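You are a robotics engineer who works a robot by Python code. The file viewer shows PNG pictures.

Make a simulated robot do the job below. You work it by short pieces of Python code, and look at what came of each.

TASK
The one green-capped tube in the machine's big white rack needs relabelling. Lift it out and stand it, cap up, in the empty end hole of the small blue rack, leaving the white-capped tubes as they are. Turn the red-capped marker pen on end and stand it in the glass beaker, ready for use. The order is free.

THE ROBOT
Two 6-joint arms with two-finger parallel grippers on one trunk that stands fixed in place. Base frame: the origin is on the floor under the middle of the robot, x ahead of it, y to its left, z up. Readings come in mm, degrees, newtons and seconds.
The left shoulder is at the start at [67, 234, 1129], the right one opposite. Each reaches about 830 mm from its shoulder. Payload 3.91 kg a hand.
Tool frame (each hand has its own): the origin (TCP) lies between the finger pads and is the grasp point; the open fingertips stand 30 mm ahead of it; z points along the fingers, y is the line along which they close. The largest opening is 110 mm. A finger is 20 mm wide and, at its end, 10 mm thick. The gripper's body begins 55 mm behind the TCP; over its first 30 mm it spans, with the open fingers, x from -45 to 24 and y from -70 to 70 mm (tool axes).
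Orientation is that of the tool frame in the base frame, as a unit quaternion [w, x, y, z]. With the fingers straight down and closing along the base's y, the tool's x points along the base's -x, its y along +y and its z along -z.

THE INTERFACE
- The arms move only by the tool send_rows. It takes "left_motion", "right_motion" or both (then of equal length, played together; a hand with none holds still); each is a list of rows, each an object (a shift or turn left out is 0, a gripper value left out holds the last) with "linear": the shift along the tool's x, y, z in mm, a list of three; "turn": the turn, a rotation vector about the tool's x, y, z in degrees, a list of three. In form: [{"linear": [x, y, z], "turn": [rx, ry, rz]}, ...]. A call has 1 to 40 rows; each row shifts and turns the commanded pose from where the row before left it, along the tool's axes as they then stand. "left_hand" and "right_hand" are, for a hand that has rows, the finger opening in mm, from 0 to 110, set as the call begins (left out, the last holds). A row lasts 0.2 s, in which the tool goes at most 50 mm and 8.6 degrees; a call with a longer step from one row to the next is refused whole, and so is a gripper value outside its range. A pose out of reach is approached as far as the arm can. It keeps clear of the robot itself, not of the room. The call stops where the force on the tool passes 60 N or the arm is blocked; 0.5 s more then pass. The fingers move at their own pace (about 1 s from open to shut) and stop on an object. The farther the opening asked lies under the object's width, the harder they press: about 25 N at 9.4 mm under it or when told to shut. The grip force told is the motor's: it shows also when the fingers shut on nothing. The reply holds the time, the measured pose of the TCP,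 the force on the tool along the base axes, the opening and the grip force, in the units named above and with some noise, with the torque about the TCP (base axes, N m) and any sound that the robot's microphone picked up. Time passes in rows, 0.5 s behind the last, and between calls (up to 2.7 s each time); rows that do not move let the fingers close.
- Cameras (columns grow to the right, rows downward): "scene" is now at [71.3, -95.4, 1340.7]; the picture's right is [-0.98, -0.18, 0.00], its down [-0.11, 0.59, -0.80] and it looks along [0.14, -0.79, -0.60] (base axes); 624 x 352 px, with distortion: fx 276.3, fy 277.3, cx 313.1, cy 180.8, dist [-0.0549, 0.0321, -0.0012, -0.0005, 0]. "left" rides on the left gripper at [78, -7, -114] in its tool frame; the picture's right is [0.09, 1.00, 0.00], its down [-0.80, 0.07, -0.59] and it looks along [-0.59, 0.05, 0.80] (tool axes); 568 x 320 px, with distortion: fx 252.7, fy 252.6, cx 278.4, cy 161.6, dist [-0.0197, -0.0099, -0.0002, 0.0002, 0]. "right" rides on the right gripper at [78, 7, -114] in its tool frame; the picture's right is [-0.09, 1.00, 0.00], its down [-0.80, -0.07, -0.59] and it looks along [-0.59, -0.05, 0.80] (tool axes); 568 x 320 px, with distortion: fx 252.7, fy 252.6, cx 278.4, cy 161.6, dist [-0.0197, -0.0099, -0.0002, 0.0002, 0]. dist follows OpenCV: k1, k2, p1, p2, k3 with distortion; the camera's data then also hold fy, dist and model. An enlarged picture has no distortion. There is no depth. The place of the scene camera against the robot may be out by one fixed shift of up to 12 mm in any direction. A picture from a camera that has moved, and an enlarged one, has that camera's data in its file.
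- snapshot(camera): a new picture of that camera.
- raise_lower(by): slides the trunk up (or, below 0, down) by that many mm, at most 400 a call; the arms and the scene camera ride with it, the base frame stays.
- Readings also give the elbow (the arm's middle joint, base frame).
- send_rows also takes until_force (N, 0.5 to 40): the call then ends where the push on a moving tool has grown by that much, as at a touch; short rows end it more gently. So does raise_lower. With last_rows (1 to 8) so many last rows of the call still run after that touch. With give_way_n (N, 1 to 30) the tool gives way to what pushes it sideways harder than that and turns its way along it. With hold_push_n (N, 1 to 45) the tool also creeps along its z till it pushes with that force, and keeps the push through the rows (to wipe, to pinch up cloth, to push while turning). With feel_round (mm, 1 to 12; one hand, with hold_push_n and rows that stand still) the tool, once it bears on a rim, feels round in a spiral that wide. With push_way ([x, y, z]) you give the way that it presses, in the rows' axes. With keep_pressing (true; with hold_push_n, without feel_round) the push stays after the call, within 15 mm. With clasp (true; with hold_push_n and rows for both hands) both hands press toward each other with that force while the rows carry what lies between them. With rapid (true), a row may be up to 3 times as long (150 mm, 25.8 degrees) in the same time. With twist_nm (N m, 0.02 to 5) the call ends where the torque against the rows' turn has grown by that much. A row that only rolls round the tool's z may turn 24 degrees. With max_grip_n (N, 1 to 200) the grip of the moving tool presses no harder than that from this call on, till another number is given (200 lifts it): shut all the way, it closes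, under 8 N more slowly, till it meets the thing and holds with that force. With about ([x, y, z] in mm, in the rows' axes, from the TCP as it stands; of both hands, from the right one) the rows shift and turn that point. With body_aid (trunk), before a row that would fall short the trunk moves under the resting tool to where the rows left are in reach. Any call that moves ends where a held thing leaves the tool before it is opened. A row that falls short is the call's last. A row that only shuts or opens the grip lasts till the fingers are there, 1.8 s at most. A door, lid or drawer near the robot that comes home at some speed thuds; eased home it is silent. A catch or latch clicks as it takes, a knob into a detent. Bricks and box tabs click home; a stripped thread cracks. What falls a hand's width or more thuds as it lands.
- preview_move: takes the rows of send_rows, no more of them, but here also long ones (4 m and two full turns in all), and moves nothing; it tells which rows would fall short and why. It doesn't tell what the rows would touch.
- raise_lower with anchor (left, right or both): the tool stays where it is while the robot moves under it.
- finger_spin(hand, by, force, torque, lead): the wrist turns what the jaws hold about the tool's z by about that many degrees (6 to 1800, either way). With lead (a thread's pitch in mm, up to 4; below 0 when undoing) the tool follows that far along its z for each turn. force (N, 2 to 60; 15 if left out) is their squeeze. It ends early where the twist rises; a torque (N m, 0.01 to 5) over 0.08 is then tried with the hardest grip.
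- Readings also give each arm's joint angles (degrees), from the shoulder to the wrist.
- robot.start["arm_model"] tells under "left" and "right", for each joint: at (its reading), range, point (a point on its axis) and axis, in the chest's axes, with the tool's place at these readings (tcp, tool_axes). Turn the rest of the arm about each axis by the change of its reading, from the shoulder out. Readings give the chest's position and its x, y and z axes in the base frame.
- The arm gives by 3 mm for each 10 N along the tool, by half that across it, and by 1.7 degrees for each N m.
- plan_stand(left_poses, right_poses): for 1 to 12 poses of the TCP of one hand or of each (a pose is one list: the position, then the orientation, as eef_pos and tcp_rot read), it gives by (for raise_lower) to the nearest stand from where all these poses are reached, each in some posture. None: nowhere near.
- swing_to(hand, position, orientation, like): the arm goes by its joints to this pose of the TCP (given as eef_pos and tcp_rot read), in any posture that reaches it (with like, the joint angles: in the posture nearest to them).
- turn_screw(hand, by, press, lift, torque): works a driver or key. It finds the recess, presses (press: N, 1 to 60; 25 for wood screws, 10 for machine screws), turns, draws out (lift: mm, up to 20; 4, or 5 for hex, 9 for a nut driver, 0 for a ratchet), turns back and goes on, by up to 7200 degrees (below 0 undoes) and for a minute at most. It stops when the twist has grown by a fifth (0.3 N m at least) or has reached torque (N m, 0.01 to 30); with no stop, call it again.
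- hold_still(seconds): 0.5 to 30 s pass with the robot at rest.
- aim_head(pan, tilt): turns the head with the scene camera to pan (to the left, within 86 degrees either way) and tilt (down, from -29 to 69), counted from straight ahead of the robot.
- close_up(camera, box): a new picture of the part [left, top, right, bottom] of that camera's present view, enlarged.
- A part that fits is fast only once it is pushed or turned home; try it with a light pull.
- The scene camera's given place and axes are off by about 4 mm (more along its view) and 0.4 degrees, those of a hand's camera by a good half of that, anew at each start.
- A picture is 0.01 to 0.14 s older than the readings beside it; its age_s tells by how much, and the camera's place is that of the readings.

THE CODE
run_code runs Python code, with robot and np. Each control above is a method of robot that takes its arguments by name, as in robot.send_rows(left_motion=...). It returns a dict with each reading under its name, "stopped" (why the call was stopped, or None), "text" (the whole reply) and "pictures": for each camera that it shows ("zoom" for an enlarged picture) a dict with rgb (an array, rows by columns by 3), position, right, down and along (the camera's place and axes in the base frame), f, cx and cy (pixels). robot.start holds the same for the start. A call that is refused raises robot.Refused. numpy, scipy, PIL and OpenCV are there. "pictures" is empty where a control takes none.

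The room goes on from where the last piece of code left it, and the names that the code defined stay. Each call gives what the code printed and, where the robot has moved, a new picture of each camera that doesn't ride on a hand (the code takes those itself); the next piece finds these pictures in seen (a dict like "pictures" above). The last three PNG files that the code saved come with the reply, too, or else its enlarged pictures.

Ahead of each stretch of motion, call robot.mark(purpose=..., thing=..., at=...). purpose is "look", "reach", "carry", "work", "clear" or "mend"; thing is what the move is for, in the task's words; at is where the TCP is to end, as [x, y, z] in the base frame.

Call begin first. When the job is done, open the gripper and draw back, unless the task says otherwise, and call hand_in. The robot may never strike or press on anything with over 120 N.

Request:
begin()

```text
The code runs in /workdir/runs/start0.
time: 0.0
left_eef_pos: [469.5, 641.4, 1192.3]
left_tcp_rot: [0.0, 0.0, 1.0, 0.0]
left_ft_force: [0.3, -0.4, -0.3]
left_torque: [-0.04, 0.03, 0.0]
left_grip_width: 110.0
left_gripper_force: 0.0
left_joint angles: [-47.0, 144.9, 0.0, 33.8, -20.0, 96.7, 141.3]
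left_elbow: [247.1, 456.6, 1328.9]
right_eef_pos: [240.2, -358.3, 1201.7]
right_tcp_rot: [0.0, -0.001, 1.0, -0.001]
right_ft_force: [0.0, 0.3, -0.1]
right_torque: [-0.02, 0.0, -0.01]
right_grip_width: 110.1
right_gripper_force: 0.0
right_joint angles: [49.5, 115.2, 0.0, 127.2, -38.1, 111.6, -130.6]
right_elbow: [54.4, -553.5, 1270.4]
trunk travel left (down, up): [-618.0, 322.0]
chest position: [4.0, 1.5, 1122.6]
chest axes: [[1.0, 0.0002, -0.0026], [-0.0002, 1.0, -0.0003], [0.0026, 0.0003, 1.0]]
head pan, tilt: [-79.5, 37.0]
at 0 s; pictures: scene
```

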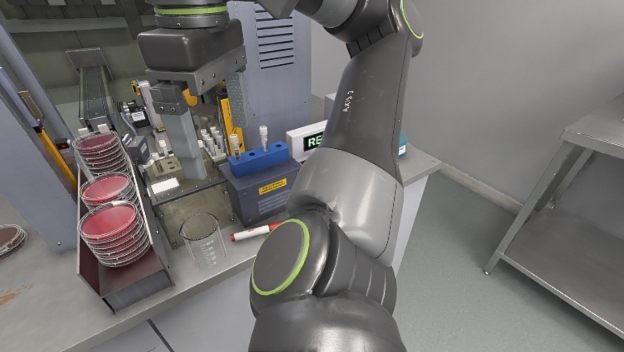

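```python
from PIL import Image
import cv2, json
print(robot.start.keys())
print(json.dumps(robot.start["arm_model"], default=str))
p=robot.start['pictures']['scene']
print({k:v for k,v in p.items() if k!='rgb'})
def save(p,name,scale=1):
    im=Image.fromarray(np.asarray(p['rgb']).astype(np.uint8))
    if scale!=1: im=im.resize((int(im.width*scale),int(im.height*scale)),Image.LANCZOS)
    im.save(name)
r=robot.snapshot(camera='right'); print(r['text'])
R0=r['pictures']['right']; save(R0,'r0.png',2)
r=robot.close_up(camera='scene',box=[130,90,330,290]); print(r['text'])
Z0=r['pictures']['zoom']; save(Z0,'z0.png')
print({k:v for k,v in Z0.items() if k!='rgb'}, Z0['rgb'].shape)
save(p,'s0.png',2)
```

```text
dict_keys(['stopped', 'text', 'time', 'left_eef_pos', 'left_tcp_rot', 'left_ft_force', 'left_torque', 'left_grip_width', 'left_gripper_force', 'left_joint angles', 'left_elbow', 'right_eef_pos', 'right_tcp_rot', 'right_ft_force', 'right_torque', 'right_grip_width', 'right_gripper_force', 'right_joint angles', 'right_elbow', 'trunk travel left (down, up)', 'chest position', 'chest axes', 'head pan, tilt', 'pictures', 'arm_model'])
{"left": {"at": [-47.03, 144.93, 0.0, 33.85, -20.0, 96.7, 141.28], "range": [[-66.0, 170.0], [-23.0, 147.0], [0.0, 0.0], [2.0, 144.0], [-164.0, 164.0], [-115.0, 115.0], [-172.0, 172.0]], "point": [[77.1, 164.7, 0.4], [64.4, 233.3, 5.8], [114.2, 299.0, 70.8], [244.1, 455.9, 208.3], [310.0, 517.5, 238.1], [462.8, 639.8, 261.9], [463.0, 639.9, 206.9]], "axis": [[0.0006, -0.9688, -0.2477], [0.6835, 0.1812, -0.7071], [0.0, 0.0, 0.0], [-0.5546, 0.7587, -0.3417], [-0.7748, -0.6206, -0.1204], [-0.6249, 0.7807, -0.0023], [-0.0044, -0.0005, 1.0]], "slides": [false, false, false, false, false, false, false], "tcp": [463.6, 639.9, 71.9], "tool_axes": [[-1.0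, 0.0008, -0.0044], [0.0008, 1.0, 0.0005], [0.0044, 0.0005, -1.0]]}, "right": {"at": [49.55, 115.19, 0.0, 127.24, -38.09, 111.57, -130.61], "range": [[-66.0, 170.0], [-23.0, 147.0], [0.0, 0.0], [2.0, 144.0], [-164.0, 164.0], [-115.0, 115.0], [-172.0, 172.0]], "point": [[77.1, -165.3, 0.3], [90.2, -233.8, 6.2], [75.1, -330.6, 44.1], [52.6, -552.6, 147.3], [114.1, -499.3, 196.3], [232.8, -359.8, 269.3], [233.2, -359.9, 214.3]], "axis": [[-0.0006, -0.969, 0.2471], [-0.6469, -0.188, -0.739], [0.0, 0.0, 0.0], [-0.7488, 0.3401, 0.5689], [0.6023, 0.7073, 0.37], [-0.76, 0.65, -0.0054], [0.0057, -0.0017, -1.0]], "slides": [false, false, false, false, false, false, false], "tcp": [233.9, -360.2, 79.3], "tool_axes": [[-1.0, -0.0012, -0.0057], [-0.0012, 1.0, -0.0017], [0.0057, -0.0017, -1.0]]}}
{'position': array([  71.3,  -95.4, 1340.7]), 'right': array([-0.9834, -0.1816,  0.0026]), 'down': array([-0.1114,  0.5914, -0.7987]), 'along': array([ 0.1435, -0.7857, -0.6018]), 'f': 276.3, 'cx': 313.1, 'cy': 180.8, 'fy': 277.3, 'dist': array([-0.0549,  0.0321, -0.0012, -0.0005,  0.    ]), 'model': 'radial', 'age_s': 0.051}
taken
1.72 times; it has an f, cx and cy of its own
{'position': array([  71.3,  -95.4, 1340.7]), 'right': array([-0.9834, -0.1816,  0.0026]), 'down': array([-0.1114,  0.5914, -0.7987]), 'along': array([ 0.1435, -0.7857, -0.6018]), 'f': 475.4, 'cx': 458.3, 'cy': 158.4, 'age_s': 0.051} (350, 624, 3)
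at 0 s; pictures: r0.png, z0.png, s0.png
```

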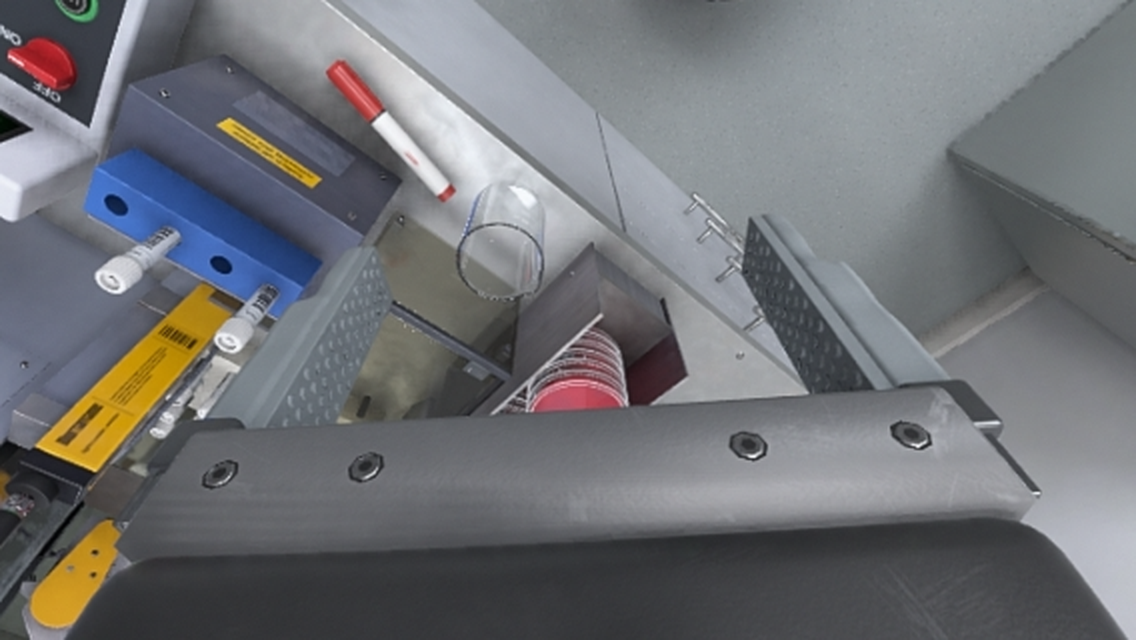

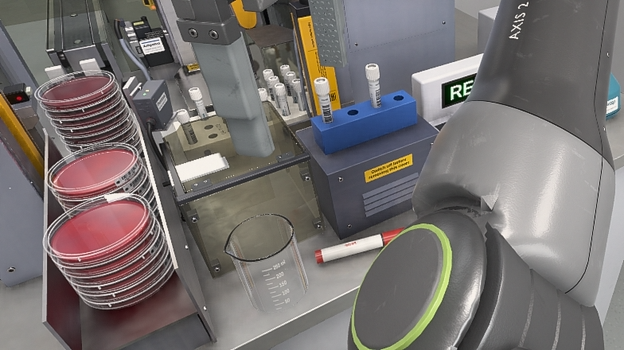

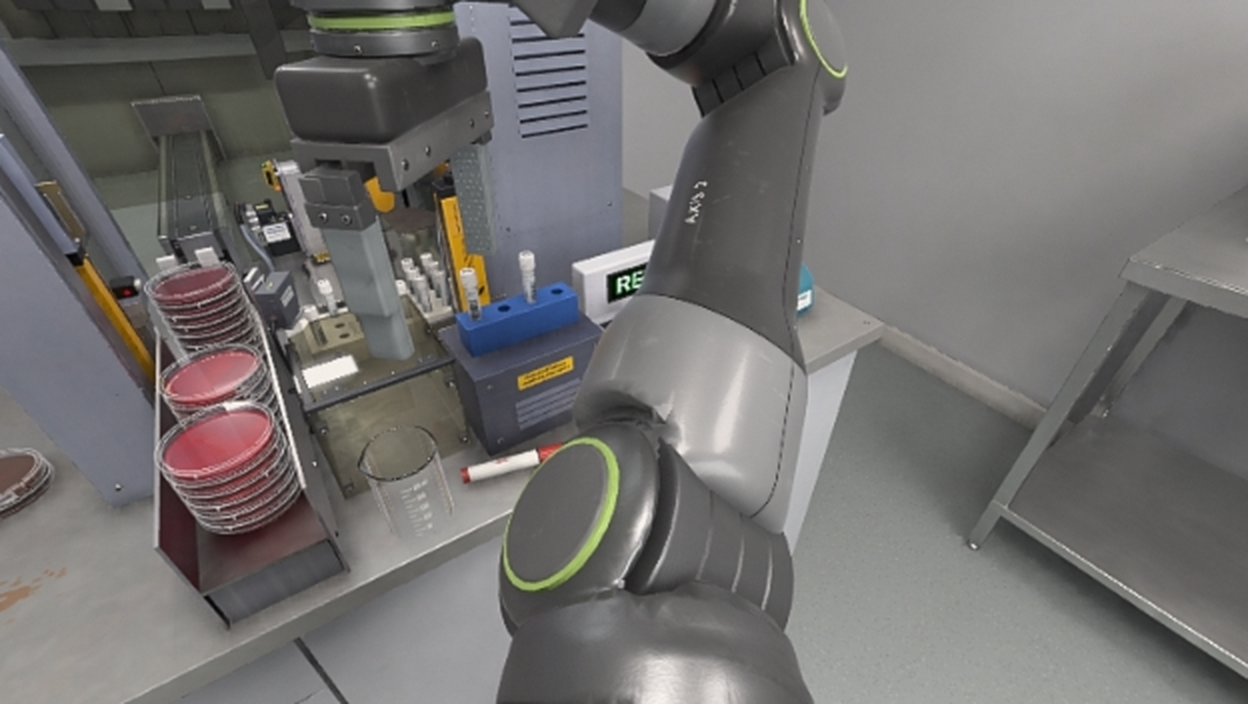

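```python
def zoom(cam,box,name=None,scale=2):
    r=robot.close_up(camera=cam,box=[int(b) for b in box]); z=r['pictures']['zoom']
    if name: save(z,name,scale)
    return z
Z1=zoom('scene',[140,100,264,170],'z1.png')
Z2=zoom('scene',[200,115,324,185],'z2.png')
Z3=zoom('scene',[160,200,300,279],'z3.png')
for z in (Z1,Z2,Z3): print(z['f'],z['cx'],z['cy'],z['rgb'].shape)
print({k:v for k,v in R0.items() if k!='rgb'})
```

```text
1357.3 865.5 402.6 (350, 624, 3)
1374.8 568.7 328.9 (350, 624, 3)
1197.9 678.3 -83.0 (350, 624, 3)
{'position': array([ 163.3, -352. , 1313.6]), 'right': array([ 0.0864,  0.9962, -0.0039]), 'down': array([ 0.8006, -0.0671,  0.5954]), 'along': array([ 0.5929, -0.0545, -0.8034]), 'f': 252.7, 'cx': 278.4, 'cy': 161.6, 'fy': 252.6, 'dist': array([-0.0197, -0.0099, -0.0002,  0.0002,  0.    ]), 'model': 'radial', 'age_s': 0.023}
at 0 s; pictures: z1.png, z2.png, z3.png
```

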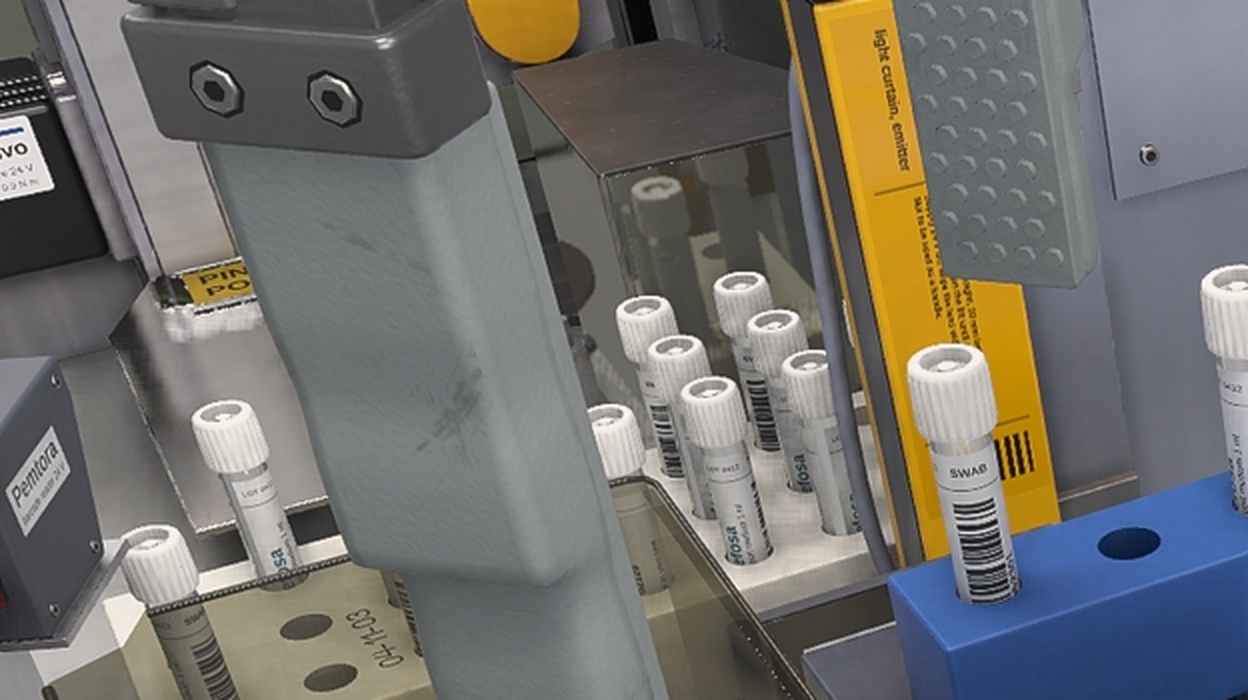

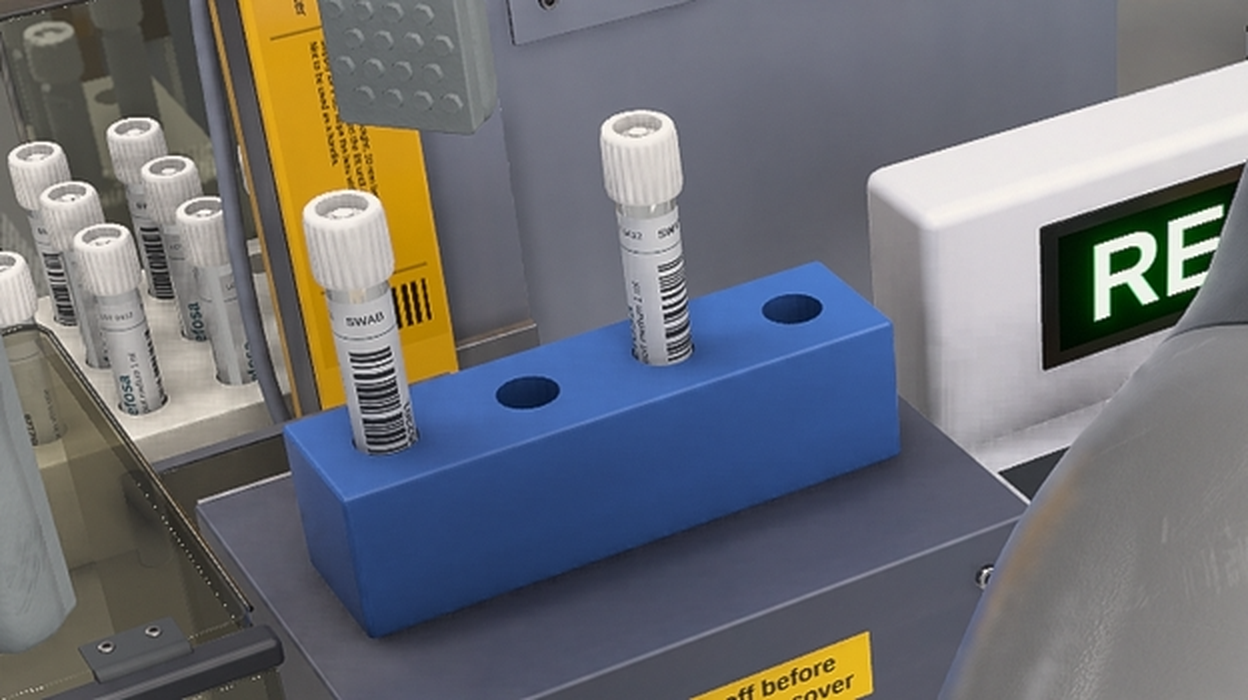

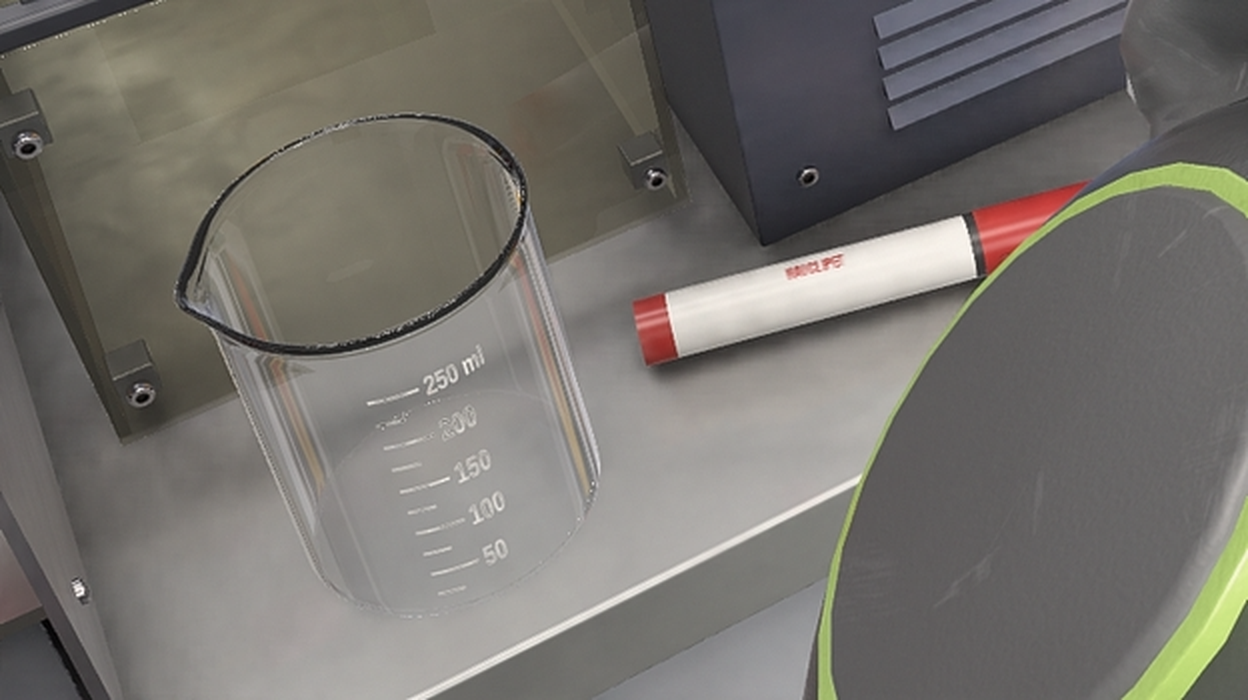

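```python
Y1=zoom('right',[20,65,220,178],'y1.png')
Y2=zoom('right',[120,20,360,155],'y2.png')
Y3=zoom('right',[0,140,240,275],'y3.png')
for z in (Y1,Y2,Y3): print(z['f'],z['cx'],z['cy'],z['rgb'].shape)
```

```text
678.6 724.9 272.1 (319, 568, 3)
584.8 375.7 334.2 (319, 568, 3)
558.6 652.8 51.3 (319, 568, 3)
at 0 s; pictures: y1.png, y2.png, y3.png
```

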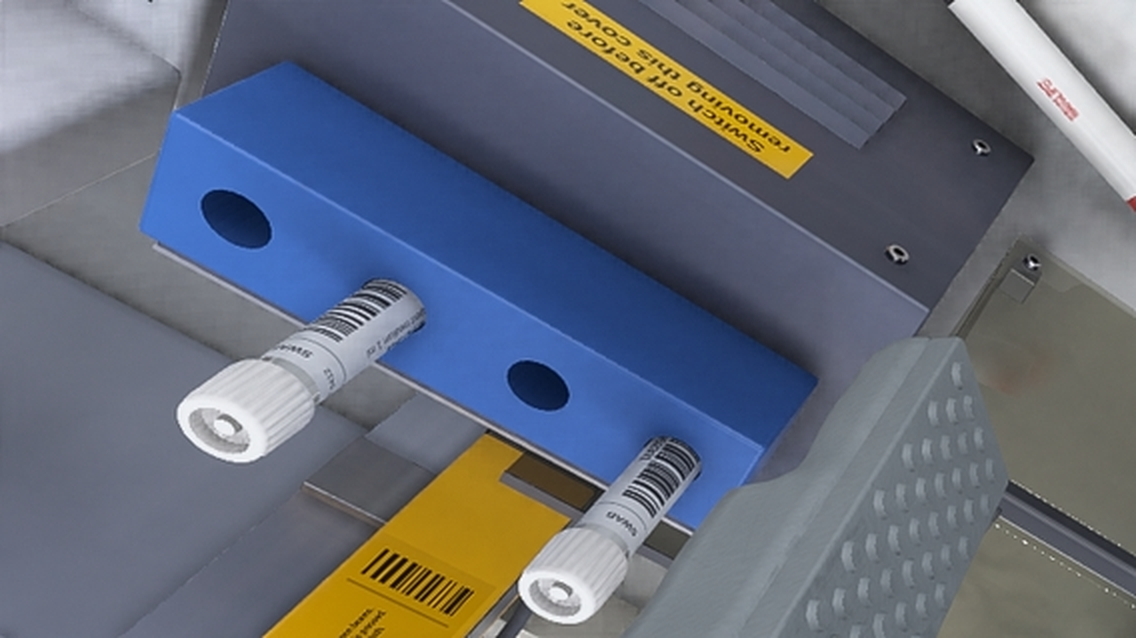

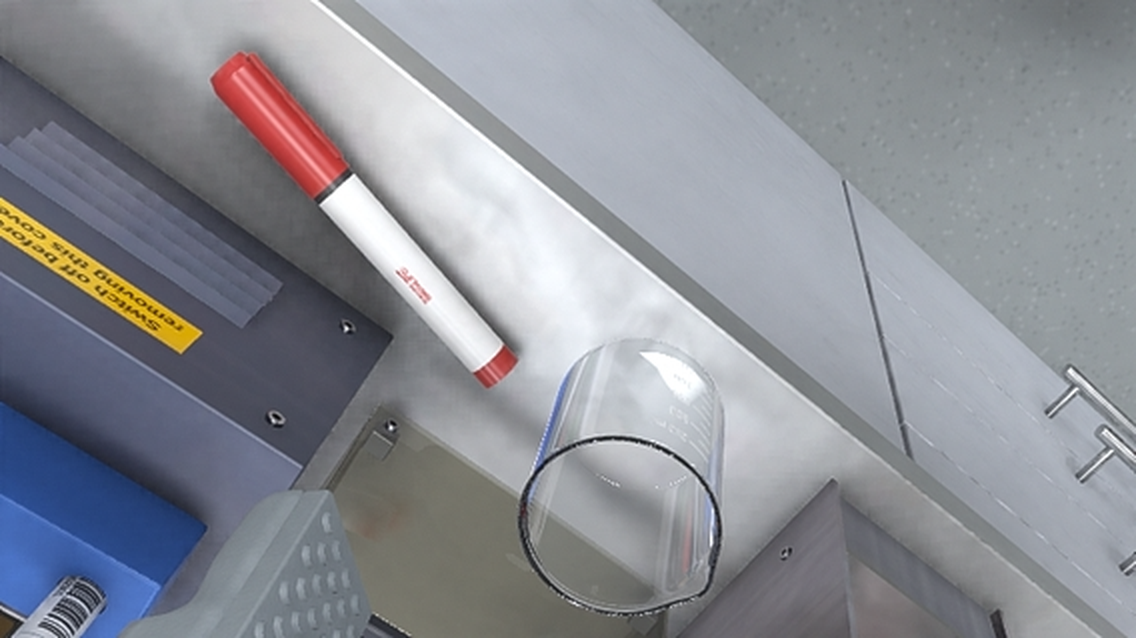

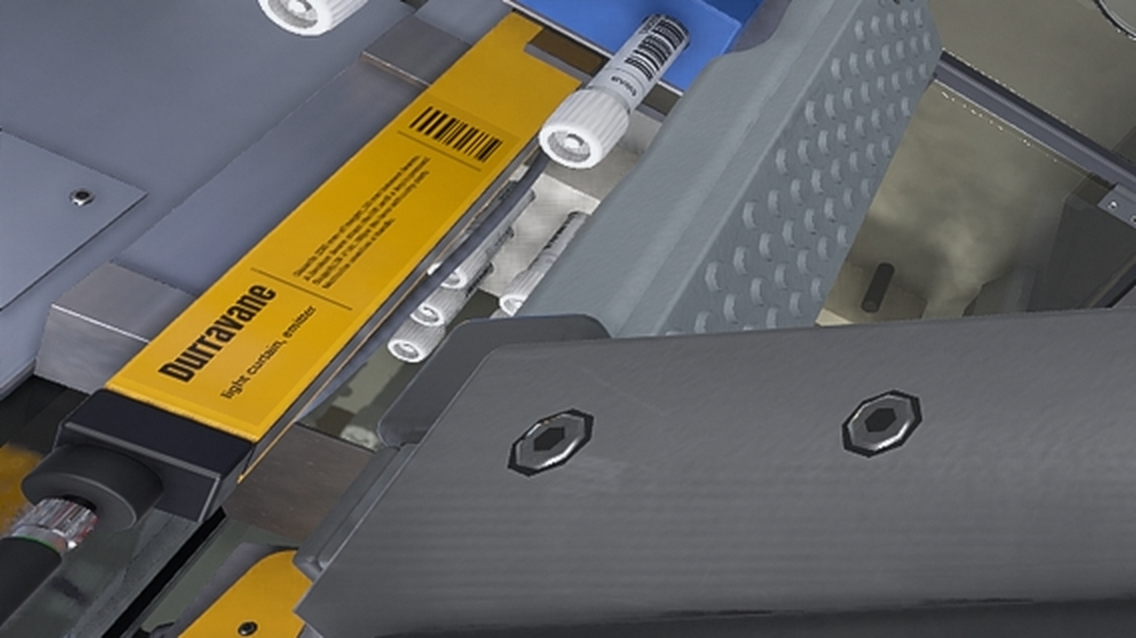

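```python
from scipy.spatial.transform import Rotation as Rot, Slerp
np.set_printoptions(precision=1,suppress=True,linewidth=150)
def ray(p,u,v,s=2):
    u=(u+0.5)/s-0.5; v=(v+0.5)/s-0.5
    if 'dist' in p and p.get('dist') is not None:
        K=np.array([[p['f'],0,p['cx']],[0,p.get('fy',p['f']),p['cy']],[0,0,1]])
        x,y=cv2.undistortPoints(np.array([[[u,v]]],float),K,np.array(p['dist'],float))[0,0]
    else:
        x=(u-p['cx'])/p['f']; y=(v-p['cy'])/p.get('fy',p['f'])
    d=np.array(p['along'])+x*np.array(p['right'])+y*np.array(p['down'])
    return np.array(p['position'],float), d/np.linalg.norm(d)
def tri(*rays):
    A=np.zeros((3,3));b=np.zeros(3)
    for o,d in rays:
        M=np.eye(3)-np.outer(d,d);A+=M;b+=M@o
    X=np.linalg.solve(A,b)
    return X,[round(float(np.linalg.norm(np.cross(X-o,d))),1) for o,d in rays]
def onz(r,z):
    o,d=r; return o+d*(z-o[2])/d[2]
def proj(p,X,s=2):
    X=np.atleast_2d(np.array(X,float))-np.array(p['position'])
    c=np.stack([X@np.array(p['right']),X@np.array(p['down']),X@np.array(p['along'])],1)
    x=c[:,0]/c[:,2];y=c[:,1]/c[:,2]
    if p.get('dist') is not None:
        k1,k2,p1,p2,k3=p['dist'];r2=x*x+y*y;f=1+k1*r2+k2*r2*r2+k3*r2**3
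        x,y=x*f+2*p1*x*y+p2*(r2+2*x*x),y*f+p1*(r2+2*y*y)+2*p2*x*y
    u=x*p['f']+p['cx'];v=y*p.get('fy',p['f'])+p['cy']
    return np.stack([(u+.5)*s-.5,(v+.5)*s-.5],1)
pts={
'endhole':((Z2,792,308),(Y1,236,218)),
'hole2':((Z2,527,392),(Y1,538,385)),
'cap1':((Z2,343,205),(Y1,556,594)),
'cap3':((Z2,638,125),(Y1,221,428)),
'blue_front_end':((Z2,892,322),(Y1,176,112)),
'blue_back_end':((Z2,818,262),(Y1,140,232)),
'blue_front_l':((Z2,346,500),(Y1,764,447)),
'blue_front_l_bot':((Z2,375,637),(Y1,817,380)),
'blue_front_end_bot':((Z2,898,455),(Y1,288,62)),
'box_bot':((Z3,764,245),(Y2,391,337)),
'box_screw':((Z3,808,176),(Y2,347,326)),
'guard_screw':((Z3,656,179),(Y2,391,426)),
'pen_end':((Z3,640,333),(Y2,502,375)),
'pen_whiteend':((Z3,671,325),(Y2,488,358)),
'pen_ring':((Z3,975,245),(Y2,334,187)),
'spout':((Z3,178,298),(Y2,708,592)),
}
for k,v in pts.items():
    print(k,*tri(*[ray(*a) for a in v]))
```

```text
endhole [ 265.1 -658.5 1003.8] [4.5, 4.5]
hole2 [ 312.1 -602.6 1009.3] [4.9, 4.9]
cap1 [ 332.7 -572.7 1071.6] [5.1, 5.1]
cap3 [ 288.4 -630.1 1065.1] [4.9, 4.9]
blue_front_end [ 239.8 -658.2 1002.4] [4.5, 4.5]
blue_back_end [ 267.5 -688.3 1000.1] [4.8, 4.8]
blue_front_l [ 332.9 -549.5 1012.4] [5.2, 5.2]
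blue_front_l_bot [ 334.  -550.7  974.5] [5.6, 5.6]
blue_front_end_bot [ 240.5 -659.9  962.9] [4.2, 4.2]
box_bot [ 318.1 -514.7  855.5] [5.1, 5.1]
box_screw [ 305.5 -523.1  875.9] [4.9, 4.9]
guard_screw [ 348.7 -518.9  871.6] [5.3, 5.3]
pen_end [ 333.  -470.6  866.3] [5.4, 5.4]
pen_whiteend [ 326.  -474.7  866.1] [5.1, 5.1]
pen_ring [ 258.2 -518.   863.1] [5.1, 5.1]
spout [ 383.2 -389.6  958.9] [5.3, 5.3]
at 0 s; pictures: none, as the robot has not moved
```

```python
AM=robot.start['arm_model']['right']
def q2R(q): return Rot.from_quat([q[1],q[2],q[3],q[0]]).as_matrix()
def R2q(R):
    q=Rot.from_matrix(R).as_quat(); return [q[3],q[0],q[1],q[2]]
P0=np.array(robot.start['right_eef_pos']);Rt0=q2R(robot.start['right_tcp_rot'])
for t in [(10,-55,30),(-10,-55,30),(10,-65,30),(10,55,30),(-10,65,30),(10,65,30)]:
    print(t,proj(Z1,P0+Rt0@np.array(t)),proj(Z2,P0+Rt0@np.array(t)),proj(R0,P0+Rt0@np.array(t)))
Z4=zoom('scene',[140,135,264,205],'z4.png')
Z5=zoom('scene',[110,0,290,102],'z5.png')
for t in [(10,55,30),(-10,65,30),(10,65,30)]:
    print(t,proj(Z4,P0+Rt0@np.array(t)))
Y4=zoom('right',[135,22,235,78],'y4.png')
```

```text
(10, -55, 30) [[1013.   291.7]] [[410.2 137.6]] [[381.5 238.2]]
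(-10, -55, 30) [[876.8 279.7]] [[272.2 125.5]] [[398.9 291.9]]
(10, -65, 30) [[1040.5  260.1]] [[438.  105.7]] [[350.4 240.8]]
(10, 55, 30) [[611.4 752.7]] [[  3.3 604.6]] [[739.9 209.2]]
(-10, 65, 30) [[385.5 787.5]] [[-225.4  639.9]] [[763.5 264.7]]
(10, 65, 30) [[562.6 808.7]] [[-46.1 661.4]] [[773.6 206.6]]
(10, 55, 30) [[610.7 403.8]]
(-10, 65, 30) [[384.6 438.7]]
(10, 65, 30) [[561.8 459.9]]
at 0 s; pictures: z4.png, z5.png, y4.png
```

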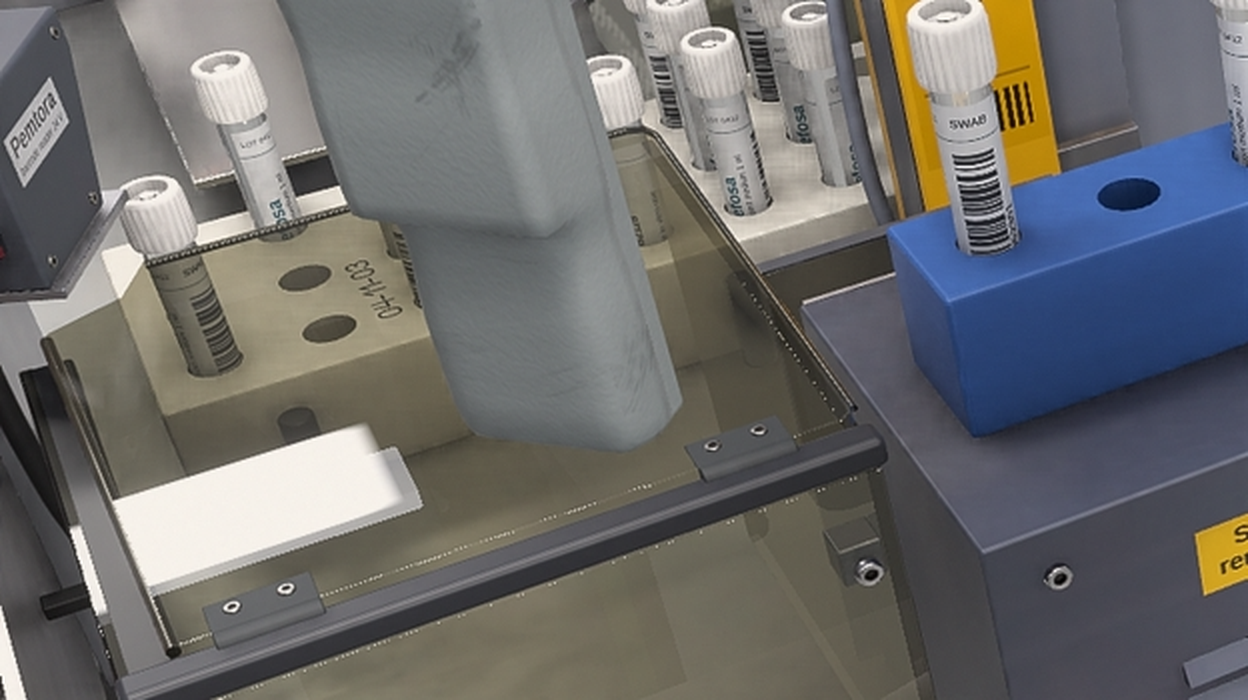

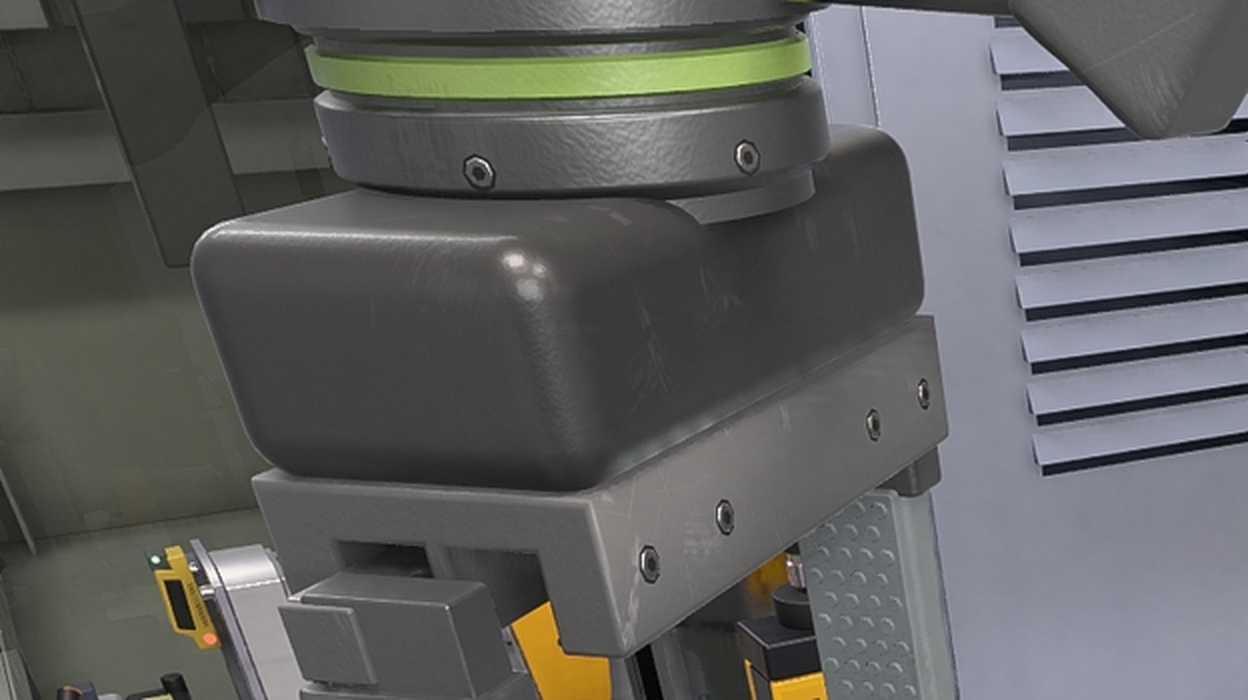

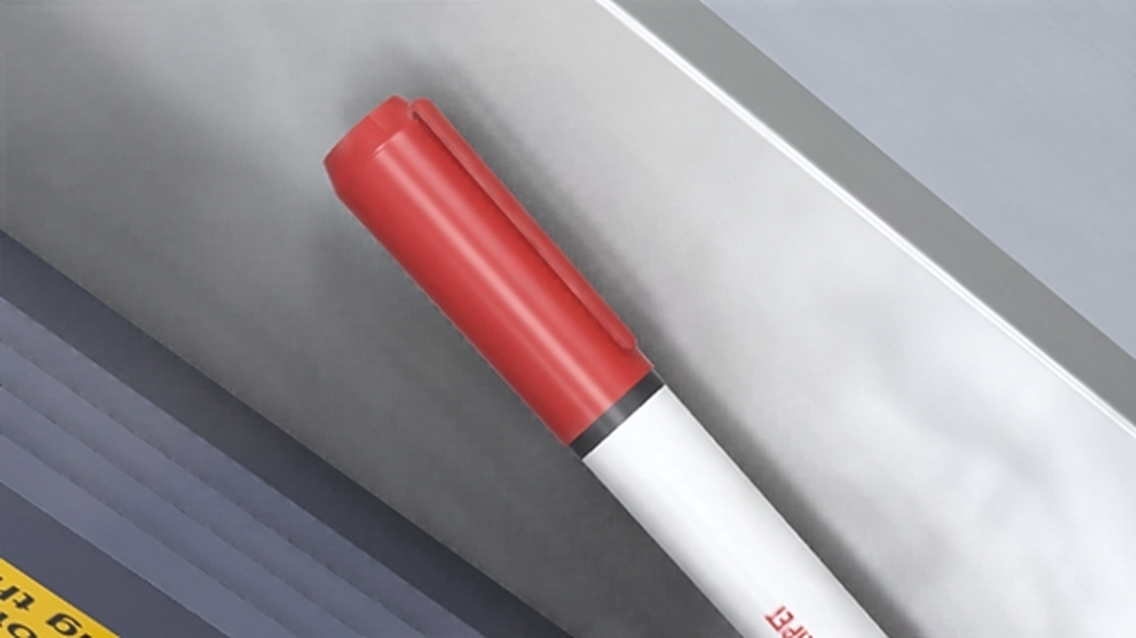

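```python
from scipy.optimize import least_squares
for z in (Z0,Z1,Z2,Z3,Z4,Z5): z['cam']='scene'
S0=robot.start['pictures']['scene'];S0['cam']='scene'
for z in (R0,Y1,Y2,Y3,Y4): z['cam']='right'
def zoom(cam,box,name=None,scale=2):
    r=robot.close_up(camera=cam,box=[int(b) for b in box]); z=r['pictures']['zoom']; z['cam']=cam
    if name: save(z,name,scale)
    return z
def snap(cam,name=None,scale=2):
    r=robot.snapshot(camera=cam); z=r['pictures'][cam]; z['cam']=cam
    if name: save(z,name,scale)
    return z
CAL={'scene':np.zeros(6),'right':np.zeros(6)}
def cor(p,cal=None):
    c=(cal or CAL)[p['cam']]
    M=np.stack([p['right'],p['down'],p['along']],1)
    q=dict(p); q['position']=np.array(p['position'])+M@c[:3]
    M2=M@Rot.from_rotvec(np.radians(c[3:])).as_matrix()
    q['right'],q['down'],q['along']=M2.T
    return q
def cray(p,u,v): return ray(cor(p),u,v)
def ctri(*obs): return tri(*[cray(*o) for o in obs])
def cproj(p,X,s=2): return proj(cor(p),X,s)
pts.update({'s1':((Z5,649,564),(R0,910,435)),'s2':((Z5,724,516),(R0,748,445)),'s3':((Z5,873,425),(R0,366,467)),'s4':((Z5,923,393),(R0,220,474))})
known=[(Z1,1073,287,P0+Rt0@[10,-55,30]),(Z1,938,276,P0+Rt0@[-10,-55,30]),(Z4,683,405,P0+Rt0@[10,55,30])]
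level=[['endhole','hole2','blue_front_end','blue_back_end','blue_front_l'],['blue_front_l_bot','blue_front_end_bot'],['cap1','cap3']]
def bundle(pts,known,level,skip=()):
    names=[k for k in pts if k not in skip]
    X0=np.concatenate([CAL['scene'],CAL['right']]+[ctri(*pts[k])[0] for k in names])
    def res(x):
        cal={'scene':x[:6],'right':x[6:12]};X=dict(zip(names,x[12:].reshape(-1,3)))
        r=[x[:3]/7,x[3:6]/0.3,x[6:9]/1.5,x[9:12]/0.2]
        for k in names:
            for p,u,v in pts[k]: r.append((proj(cor(p,cal),X[k])[0]-[u,v])/2.0)
        for p,u,v,P in known: r.append((proj(cor(p,cal),P)[0]-[u,v])/7)
        for L in level:
            zz=np.array([X[k][2] for k in L]); r.append((zz-zz.mean())/0.3)
        return np.concatenate(r)
    s=least_squares(res,X0,loss='soft_l1')
    CAL['scene']=s.x[:6];CAL['right']=s.x[6:12]
    print('cal',np.round(s.x[:12],2).tolist(),'cost',s.cost)
    return dict(zip(names,s.x[12:].reshape(-1,3)))
X=bundle(pts,known,level,skip=('pen_end','pen_whiteend','pen_ring'))
for k in pts: print(k,*ctri(*pts[k]))
```

```text
cal [-6.51, 0.93, -2.87, 0.12, -0.09, -0.07, 0.07, -2.7, 1.89, 0.12, 0.07, 0.02] cost 6.7312483990958025
endhole [ 263.4 -643.4 1013.6] [0.2, 0.2]
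hole2 [ 312.  -595.2 1013.4] [0.2, 0.2]
cap1 [ 334.8 -569.4 1071.8] [0.2, 0.2]
cap3 [ 287.  -618.1 1071.3] [0.1, 0.1]
blue_front_end [ 238.6 -641.7 1013.3] [0.1, 0.1]
blue_back_end [ 265.2 -670.5 1011.3] [0.2, 0.2]
blue_front_l [ 334.5 -545.7 1013.3] [0.0, 0.0]
blue_front_l_bot [ 335.2 -546.6  976.1] [0.4, 0.4]
blue_front_end_bot [ 239.7 -644.8  973.9] [0.2, 0.2]
box_bot [ 319.  -510.5  858.7] [0.0, 0.0]
box_screw [ 306.3 -518.5  879.5] [0.1, 0.1]
guard_screw [ 349.8 -515.1  873.7] [0.1, 0.1]
pen_end [ 334.5 -467.6  867.8] [0.3, 0.3]
pen_whiteend [ 327.4 -471.5  867.9] [0.0, 0.0]
pen_ring [ 259.2 -512.9  868. ] [0.3, 0.3]
spout [ 386.7 -388.   956.6] [0.2, 0.2]
s1 [ 215.6 -311.  1267.1] [0.1, 0.1]
s2 [ 215.6 -331.7 1267.3] [0.0, 0.0]
s3 [ 215.9 -382.6 1267.2] [0.0, 0.0]
s4 [ 216.  -403.6 1267.3] [0.0, 0.0]
at 0 s; pictures: none, as the robot has not moved
```

```python
ZB=859
print('pen cap end',onz(cray(Y4,360,128),ZB+9),'ring',onz(cray(Y4,617,415),ZB+9),'tail',onz(cray(Y2,502,375),ZB+9))
print('pen w',np.linalg.norm(onz(cray(Y4,584,461),ZB+9)-onz(cray(Y4,665,386),ZB+9)),np.linalg.norm(onz(cray(Y4,567,444),ZB+9)-onz(cray(Y4,652,367),ZB+9)))
def circ(P):
    P=np.array(P);A=np.c_[2*P[:,:2],np.ones(len(P))];s=np.linalg.lstsq(A,(P[:,:2]**2).sum(1),rcond=None)[0]
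    return s[:2],round(float(np.sqrt(s[2]+s[0]**2+s[1]**2)),1)
for z in (950,954,958):
    print(z,circ([onz(cray(Y2,*a),z) for a in [(521,520),(545,462),(610,437),(680,459),(718,520),(620,612),(550,582)]]),circ([onz(cray(Z3,*a),z) for a in [(410,116),(490,138),(524,195),(490,275),(400,333),(300,351),(220,203),(300,142)]]))
e1=onz(cray(Y2,320,2),ZB);e2=onz(cray(Y2,1075,620),ZB);print('edge',e1,e2,np.degrees(np.arctan2(*(e2-e1)[1::-1])))
b1=onz(cray(R0,222,54),ZB);b2=onz(cray(Y2,391,337),ZB);print('box',b1,b2,np.degrees(np.arctan2(*(b2-b1)[1::-1])))
print('box top',onz(cray(R0,131,85),975),onz(cray(Z4,985,552),975),onz(cray(Z4,803,303),975))
print('panel corner',ctri((Z2,868,180),(R0,12,222)),ctri((Z2,925,222),(R0,20,188)))
print('tray',ctri((S0,347,570),(Y2,834,480)))
print('curtain',ctri((Z1,818,8),(Y3,256,440)))
print('rack tubes',ctri((Z1,740,281),(Y3,405,350)),ctri((Z1,773,320),(Y3,428,314)),ctri((Z1,708,387),(Y3,513,305)))
print('hinge',ctri((Z4,232,607),(R0,489,379)))
# kinematics
CH0=np.array(robot.start['chest position']);CA0=np.array(robot.start['chest axes']).T
AT=np.array(AM['at']);PT=np.array(AM['point']);AX=np.array(AM['axis']);RG=np.array(AM['range'])
def fk(q,ch=None):
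    ch=CH0 if ch is None else ch
    R=np.eye(3);t=np.zeros(3);P=[]
    for i in range(7):
        P.append(R@PT[i]+t)
        if i==2: continue
        Ri=Rot.from_rotvec(AX[i]/np.linalg.norm(AX[i])*np.radians(q[i]-AT[i])).as_matrix()
        t=R@(PT[i]-Ri@PT[i])+t;R=R@Ri
    return ch+CA0@(R@np.array(AM['tcp'])+t),CA0@R@np.array(AM['tool_axes']).T,[ch+CA0@p for p in P]
IDX=[0,1,3,4,5,6]
def ik(p,R,q0,ch=None):
    def f(x):
        q=np.zeros(7);q[IDX]=x;pp,RR,_=fk(q,ch)
        return np.r_[pp-p,Rot.from_matrix(R.T@RR).as_rotvec()*200]
    s=least_squares(f,np.array(q0)[IDX]);q=np.zeros(7);q[IDX]=s.x
    return q,np.linalg.norm(s.fun),min((q-RG[:,0])[IDX].min(),(RG[:,1]-q)[IDX].min())
print(fk(AT))
```

```text
pen cap end [ 217.8 -537.8  868. ] ring [ 259.3 -512.7  868. ] tail [ 334.7 -467.4  868. ]
pen w 18.266561633332735 18.908028729886816
950 (array([ 362.3, -416.6]), 34.9) (array([ 363.6, -419.4]), 35.5)
954 (array([ 360. , -415.9]), 34.5) (array([ 360.7, -416.1]), 35.2)
958 (array([ 357.8, -415.2]), 34.2) (array([ 357.7, -412.7]), 34.8)
edge [ 202.8 -503.1  859. ] [ 478.5 -229.5  859. ] 44.766003020168505
box [ 200.9 -629.   859. ] [ 318.9 -510.4  859. ] 45.131360173036114
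box top [ 201.2 -624.3  975. ] [ 317.2 -508.7  975. ] [ 399.  -591.1  975. ]
panel corner (array([ 274.4, -750.4,  992.9]), [0.4, 0.4]) (array([ 250.1, -719.4,  998.5]), [0.5, 0.5])
tray (array([ 396.3, -337.7,  863.2]), [1.6, 1.6])
curtain (array([ 426.5, -707. , 1091.1]), [0.5, 0.5])
rack tubes (array([ 533. , -813.9,  954.7]), [0.1, 0.1]) (array([ 507.7, -786.2,  957.2]), [0.1, 0.1]) (array([ 511.3, -750.4,  952. ]), [0.6, 0.6])
hinge (array([ 435.1, -432.4, 1005.4]), [2.0, 2.0])
(array([ 238.2, -358.6, 1201.4]), array([[-1., -0.,  0.],
       [-0.,  1., -0.],
       [-0., -0., -1.]]), [array([  81.1, -163.8, 1122.7]), array([  94.3, -232.3, 1128.6]), array([  79.3, -329.1, 1166.6]), array([  57.1, -551. , 1269.9]), array([ 118.7, -497.7, 1318.8]), array([ 237.6, -358.2, 1391.4]), array([ 237.8, -358.3, 1336.4])])
at 0 s; pictures: none, as the robot has not moved
```

```python
U=np.array([1,1,0])/2**.5;N=np.array([1,-1,0])/2**.5;UP=np.array([0,0,1.])
def mc(P): P=np.array(P); return np.array([P@U,P@N,P[2]])
def bc(a,b,z): return a*U+b*N+z*UP
def onplane(r,n,c):
    o,d=r; return o+d*(c-o@n)/(d@n)
for uv in [(590,500),(622,657),(932,316),(946,435),(545,270),(912,160),(920,300)]:
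    print('rail',uv,Rt0.T@(onplane(cray(Z5,*uv),np.array([1,0,0]),216.)-P0))
print('rail end',Rt0.T@(onplane(cray(Z5,253,478),np.array([0,1,0]),P0[1]+55)-P0))
print('guard bar right',mc(onplane(cray(Z4,880,440),N,610)), 'left',mc(onplane(cray(Z4,120,690),N,610)))
print('lid far',mc(onz(cray(Z4,640,125),990)),mc(onz(cray(Z4,150,262),990)))
CAPE=np.array([217.8,-537.8,868.5]);TAIL=np.array([334.7,-467.4,868.5])
D=(TAIL-CAPE)/np.linalg.norm(TAIL-CAPE)
def frame(z,x):
    z=z/np.linalg.norm(z);x=x-z*(x@z);x=x/np.linalg.norm(x);return np.stack([x,np.cross(z,x),z],1)
def penR(a,r,D):
    a=np.radians(a)
    return Rot.from_rotvec(-D*np.radians(r)).as_matrix()@frame(-np.cos(a)*UP+np.sin(a)*D,-D)
def sideR(yaw,dip):
    h=np.array([np.cos(np.radians(yaw)),np.sin(np.radians(yaw)),0]);d=np.radians(dip)
    return frame(np.cos(d)*h-np.sin(d)*UP,np.sin(d)*h+np.cos(d)*UP)
for a in (30,40,45):
    Rg=penR(a,8,D);pg=CAPE+22*D-20*Rg[:,2]
    q,e,m=ik(pg,Rg,AT);print('grasp',a,np.round(Rg[:,2],2).tolist(),q,round(e,1),round(m),'elbow',mc(fk(q)[2][3]))
    for yaw in (-10,10,30):
        Rr=sideR(yaw,a);pr=np.array([360,-416,977])-20*Rr[:,2]
        for dz in (0,110):
            q1=q.copy();q1[6]+=150
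            q2,e,m=ik(pr+dz*UP,Rr,q1);print('   rel',yaw,dz,q2,round(e,1),round(m),'elbow',mc(fk(q2)[2][3]))
for dip in (30,45,60):
    Rr=sideR(-45,dip);pr=bc(-100,920,950)-20*Rr[:,2]
    q2,e,m=ik(pr,Rr,[50,110,0,40,0,50,0]);print('tube',dip,q2,round(e,1),round(m),'elbow',mc(fk(q2)[2][3]))
```

```text
rail (590, 500) [ 24.1  55.9 -75.8]
rail (622, 657) [ 24.1  57.5 -56.9]
rail (932, 316) [ 24.3 -53.5 -75.9]
rail (946, 435) [ 24.3 -52.5 -57.2]
rail (545, 270) [  24.1   53.5 -100.6]
rail (912, 160) [ 24.3 -53.9 -98.7]
rail (920, 300) [ 24.3 -49.5 -79. ]
rail end [-22.6  54.8 -75.7]
guard bar right [-125.2  610.   993.2] left [ 23.3 610.  996.1]
lid far [-124.1  780.5  990. ] [ -8.5 780.6 990. ]
grasp 30 [0.49, 0.15, -0.86] [ -87.   107.1    0.   107.5 -282.9   46.7  -18.1] 113.3 -119 elbow [-347.3  463.4 1206.7]
   rel -10 0 [ -39.2  106.9    0.   157.2 -188.3   75.8  113.1] 35.4 -24 elbow [-336.7  472.  1212.6]
   rel -10 110 [  15.8  106.8    0.   162.1 -130.6   90.    95.6] 64.0 -18 elbow [-329.9  472.8 1229.3]
   rel 10 0 [ -50.2  106.9    0.   150.5 -211.1   62.4  115.6] 74.7 -47 elbow [-338.9  470.5 1210.4]
   rel 10 110 [  15.1  106.8    0.   160.  -130.    79.8   83.6] 109.3 -16 elbow [-329.9  472.7 1229.2]
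   rel 30 0 [ -57.7  107.1    0.   122.4 -280.1   43.1  172.9] 100.2 -116 elbow [-340.1  469.6 1209.5]
   rel 30 110 [  18.3  107.1    0.   121.4 -429.4   63.4  365.7] 144.6 -265 elbow [-329.9  471.8 1231.6]
grasp 40 [0.61, 0.24, -0.76] [ -90.1  107.1    0.   102.1 -292.7   58.5   -8.5] 90.6 -129 elbow [-347.9  462.7 1206.7]
   rel -10 0 [ -22.6  106.9    0.   156.6 -159.6   73.6  101.8] 42.9 -13 elbow [-333.5  473.5 1217.1]
   rel -10 110 [  25.7  106.9    0.   153.4 -108.6   88.3   83.2] 62.2 -9 elbow [-330.   471.3 1233.1]
   rel 10 0 [ -27.3  106.9    0.   153.1 -166.5   60.8   91.2] 80.6 -9 elbow [-334.2  473.2 1215.9]
   rel 10 110 [ 26.4 107.    0.  146.  -99.1  79.3  60. ] 99.6 -2 elbow [-330.1  471.  1233.6]
   rel 30 0 [ -17.8  107.     0.   132.7 -291.1  -31.5  208.2] 111.0 -127 elbow [-332.3  473.8 1219.5]
   rel 30 110 [  20.7  107.1    0.   119.7 -426.7   71.9  364.1] 119.6 -263 elbow [-329.9  471.5 1232.4]
grasp 45 [0.66, 0.28, -0.7] [ -91.1  107.1    0.   100.9 -294.2   63.    -7.2] 78.4 -130 elbow [-348.2  462.5 1206.7]
   rel -10 0 [ -15.   106.9    0.   154.7 -145.2   72.5   95.2] 44.4 -11 elbow [-332.3  473.8 1219.6]
   rel -10 110 [  27.7  106.9    0.   148.6 -100.5   88.2   76.9] 59.1 -5 elbow [-330.1  470.8 1233.9]
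   rel 10 0 [ -16.3  106.9    0.   150.6 -143.6   60.4   77.8] 79.0 -7 elbow [-332.4  473.8 1219.3]
   rel 10 110 [ 27.5 107.    0.  140.1 -90.3  80.5  51. ] 91.5 4 elbow [-330.1  470.7 1234.1]
   rel 30 0 [-11.  107.    0.  128.5 -89.4  42.1  10.3] 102.0 15 elbow [-331.4  473.8 1221.7]
   rel 30 110 [ 21.5 107.1   0.  119.3 -66.   75.5   3.9] 106.7 25 elbow [-330.   471.3 1232.7]
tube 30 [  17.2   66.6    0.    80.3 -156.6   57.6   48.2] 0.0 7 elbow [-270.2  508.9  999.4]
tube 45 [  27.1   66.5    0.    71.4 -143.6   70.4   34.4] 0.0 20 elbow [-241.7  531.  1016.9]
tube 60 [  40.8   63.8    0.    55.8 -140.9   83.4   21.6] 0.0 23 elbow [-193.7  555.9 1038.6]
at 0 s; pictures: none, as the robot has not moved
```

```python
AXn=[a/np.linalg.norm(a) if np.linalg.norm(a)>0 else a for a in AX]
def rod(k,t):
    K=np.array([[0,-k[2],k[1]],[k[2],0,-k[0]],[-k[1],k[0],0]]);return np.eye(3)+np.sin(t)*K+(1-np.cos(t))*K@K
TA=np.array(AM['tool_axes']).T;TC=np.array(AM['tcp'])
def fk(q,ch=None):
    ch=CH0 if ch is None else ch
    R=np.eye(3);t=np.zeros(3);P=[]
    for i in range(7):
        P.append(R@PT[i]+t)
        if i==2: continue
        Ri=rod(AXn[i],np.radians(q[i]-AT[i]))
        t=R@(PT[i]-Ri@PT[i])+t;R=R@Ri
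    return ch+CA0@(R@TC+t),CA0@R@TA,[ch+CA0@p for p in P]
def allik(p,R,h):
    out=[]
    for s in ([0,70,0,90,-100,60,0],[0,135,0,90,-60,60,0],[-40,80,0,90,-140,50,-100],[-40,130,0,90,-60,50,-100],[50,125,0,100,-30,100,-100],[50,80,0,100,-90,100,-100]):
        q,e,m=ik(p,R,s,CH0+h*UP)
        q=(q+180)%360-180
        if q[5]<0: q[4]+=180;q[5]*=-1;q[6]+=180;q=(q+180)%360-180
        if e<1 and all((q>RG[:,0]-3)[[0,1,3,5]]) and all((q<RG[:,1]+3)[[0,1,3,5]]) and not any(np.abs(q-o).max()<2 for o in out): out.append(q)
    return out
def show(name,p,R,hs):
    for h in hs:
        for q in allik(p,R,h):
            P=fk(q,CH0+h*UP)[2]
            print(name,'h',h,np.round(q).astype(int),'elb',np.round(mc(P[3])),'wr',np.round(mc(P[5])))
hs=(0,100,200,300)
show('start',P0,Rt0,hs)
for a in (0,20,40):
    Rg=penR(a,8,D);pg=CAPE+22*D-20*Rg[:,2];show('grasp%d'%a,pg,Rg,hs)
for yaw in (-30,10):
    Rr=sideR(yaw,35);pr=np.array([360,-416,977])-20*Rr[:,2];show('rel%d'%yaw,pr,Rr,hs);show('relup%d'%yaw,pr+110*UP,Rr,hs)
for dip in (30,45,60):
    Rr=sideR(-45,dip);pr=bc(-100,920,950)-20*Rr[:,2];show('tube%d'%dip,pr,Rr,hs)
    pr=bc(-268.7,641.2,1065)-20*Rr[:,2];show('blue%d'%dip,pr,Rr,hs)
```

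```text
start h 0 [  47  118    0  127  -38  110 -133] elb [-352.  419. 1280.] wr [ -83.  423. 1392.]
grasp0 h 200 [ -34   64    0  112 -132   65  164] elb [-410.  353. 1197.] wr [-198.  511. 1076.]
grasp0 h 300 [ -26   45    0   95 -143   64  149] elb [-364.  306. 1197.] wr [-198.  511. 1076.]
grasp20 h 200 [ -46   69    0  107 -116   31  152] elb [-432.  343. 1250.] wr [-268.  495. 1064.]
grasp20 h 300 [ -34   49    0   90 -117   38  130] elb [-394.  293. 1230.] wr [-268.  495. 1064.]
grasp40 h 200 [-49  64   0  96 -49  20  80] elb [-439.  315. 1237.] wr [-330.  485. 1028.]
grasp40 h 300 [-35  47   0  77 -62  32  76] elb [-395.  283. 1226.] wr [-330.  485. 1028.]
rel-30 h 200 [-28  28   0 136 168  64  49] elb [-325.  229. 1046.] wr [ -84.  382. 1097.]
rel-30 h 300 [-29  17   0 118 160  44  48] elb [-289.  178. 1124.] wr [ -84.  382. 1097.]
relup-30 h 300 [-28  30   0 138 169  66  50] elb [-329.  237. 1149.] wr [ -84.  382. 1207.]
rel10 h 200 [ -40   63    0  125 -163   19   38] elb [-423.  332. 1207.] wr [-181.  450. 1097.]
rel10 h 300 [ -33   41    0  109 -127   18  -18] elb [-379.  264. 1200.] wr [-181.  450. 1097.]
relup10 h 300 [ -41   66    0  126 -168   19   46] elb [-425.  343. 1323.] wr [-181.  450. 1207.]
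tube30 h 0 [  17   67    0   80 -157   58   48] elb [-270.  509.  999.] wr [-100.  738. 1055.]
tube30 h 0 [ -69  146    0   75 -169   20  166] elb [-123.  536. 1262.] wr [-100.  738. 1055.]
tube30 h 100 [  14   57    0   73 -167   48   50] elb [-250.  489. 1044.] wr [-100.  738. 1055.]
tube30 h 200 [  16   47    0   59 -177   34   52] elb [-214.  475. 1102.] wr [-100.  738. 1055.]
tube30 h 300 [ 25  39   0  29 159  13  67] elb [-145.  484. 1189.] wr [-100.  738. 1055.]
blue30 h 300 [-52  70   0 113 152  47 119] elb [-440.  331. 1367.] wr [-269.  459. 1170.]
tube45 h 0 [  27   67    0   71 -144   70   34] elb [-242.  531. 1017.] wr [-100.  771. 1098.]
tube45 h 0 [-68 147   0  65 -43   8  39] elb [-123.  534. 1265.] wr [-100.  771. 1098.]
tube45 h 100 [  22   59    0   66 -150   60   35] elb [-231.  514. 1068.] wr [-100.  771. 1098.]
tube45 h 200 [  22   50    0   54 -156   47   33] elb [-201.  500. 1127.] wr [-100.  771. 1098.]
tube45 h 300 [  30   42    0   25 -157   26   23] elb [-136.  508. 1216.] wr [-100.  771. 1098.]
blue45 h 300 [-60  89   0 114 171  41 126] elb [-408.  405. 1453.] wr [-269.  493. 1213.]
tube60 h 0 [  41   64    0   56 -141   83   22] elb [-194.  556. 1039.] wr [-100.  815. 1132.]
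tube60 h 100 [  34   58    0   52 -143   72   22] elb [-191.  541. 1094.] wr [-100.  815. 1132.]
tube60 h 200 [  33   51    0   39 -146   58   18] elb [-163.  533. 1162.] wr [-100.  815. 1132.]
at 0 s; pictures: none, as the robot has not moved
```

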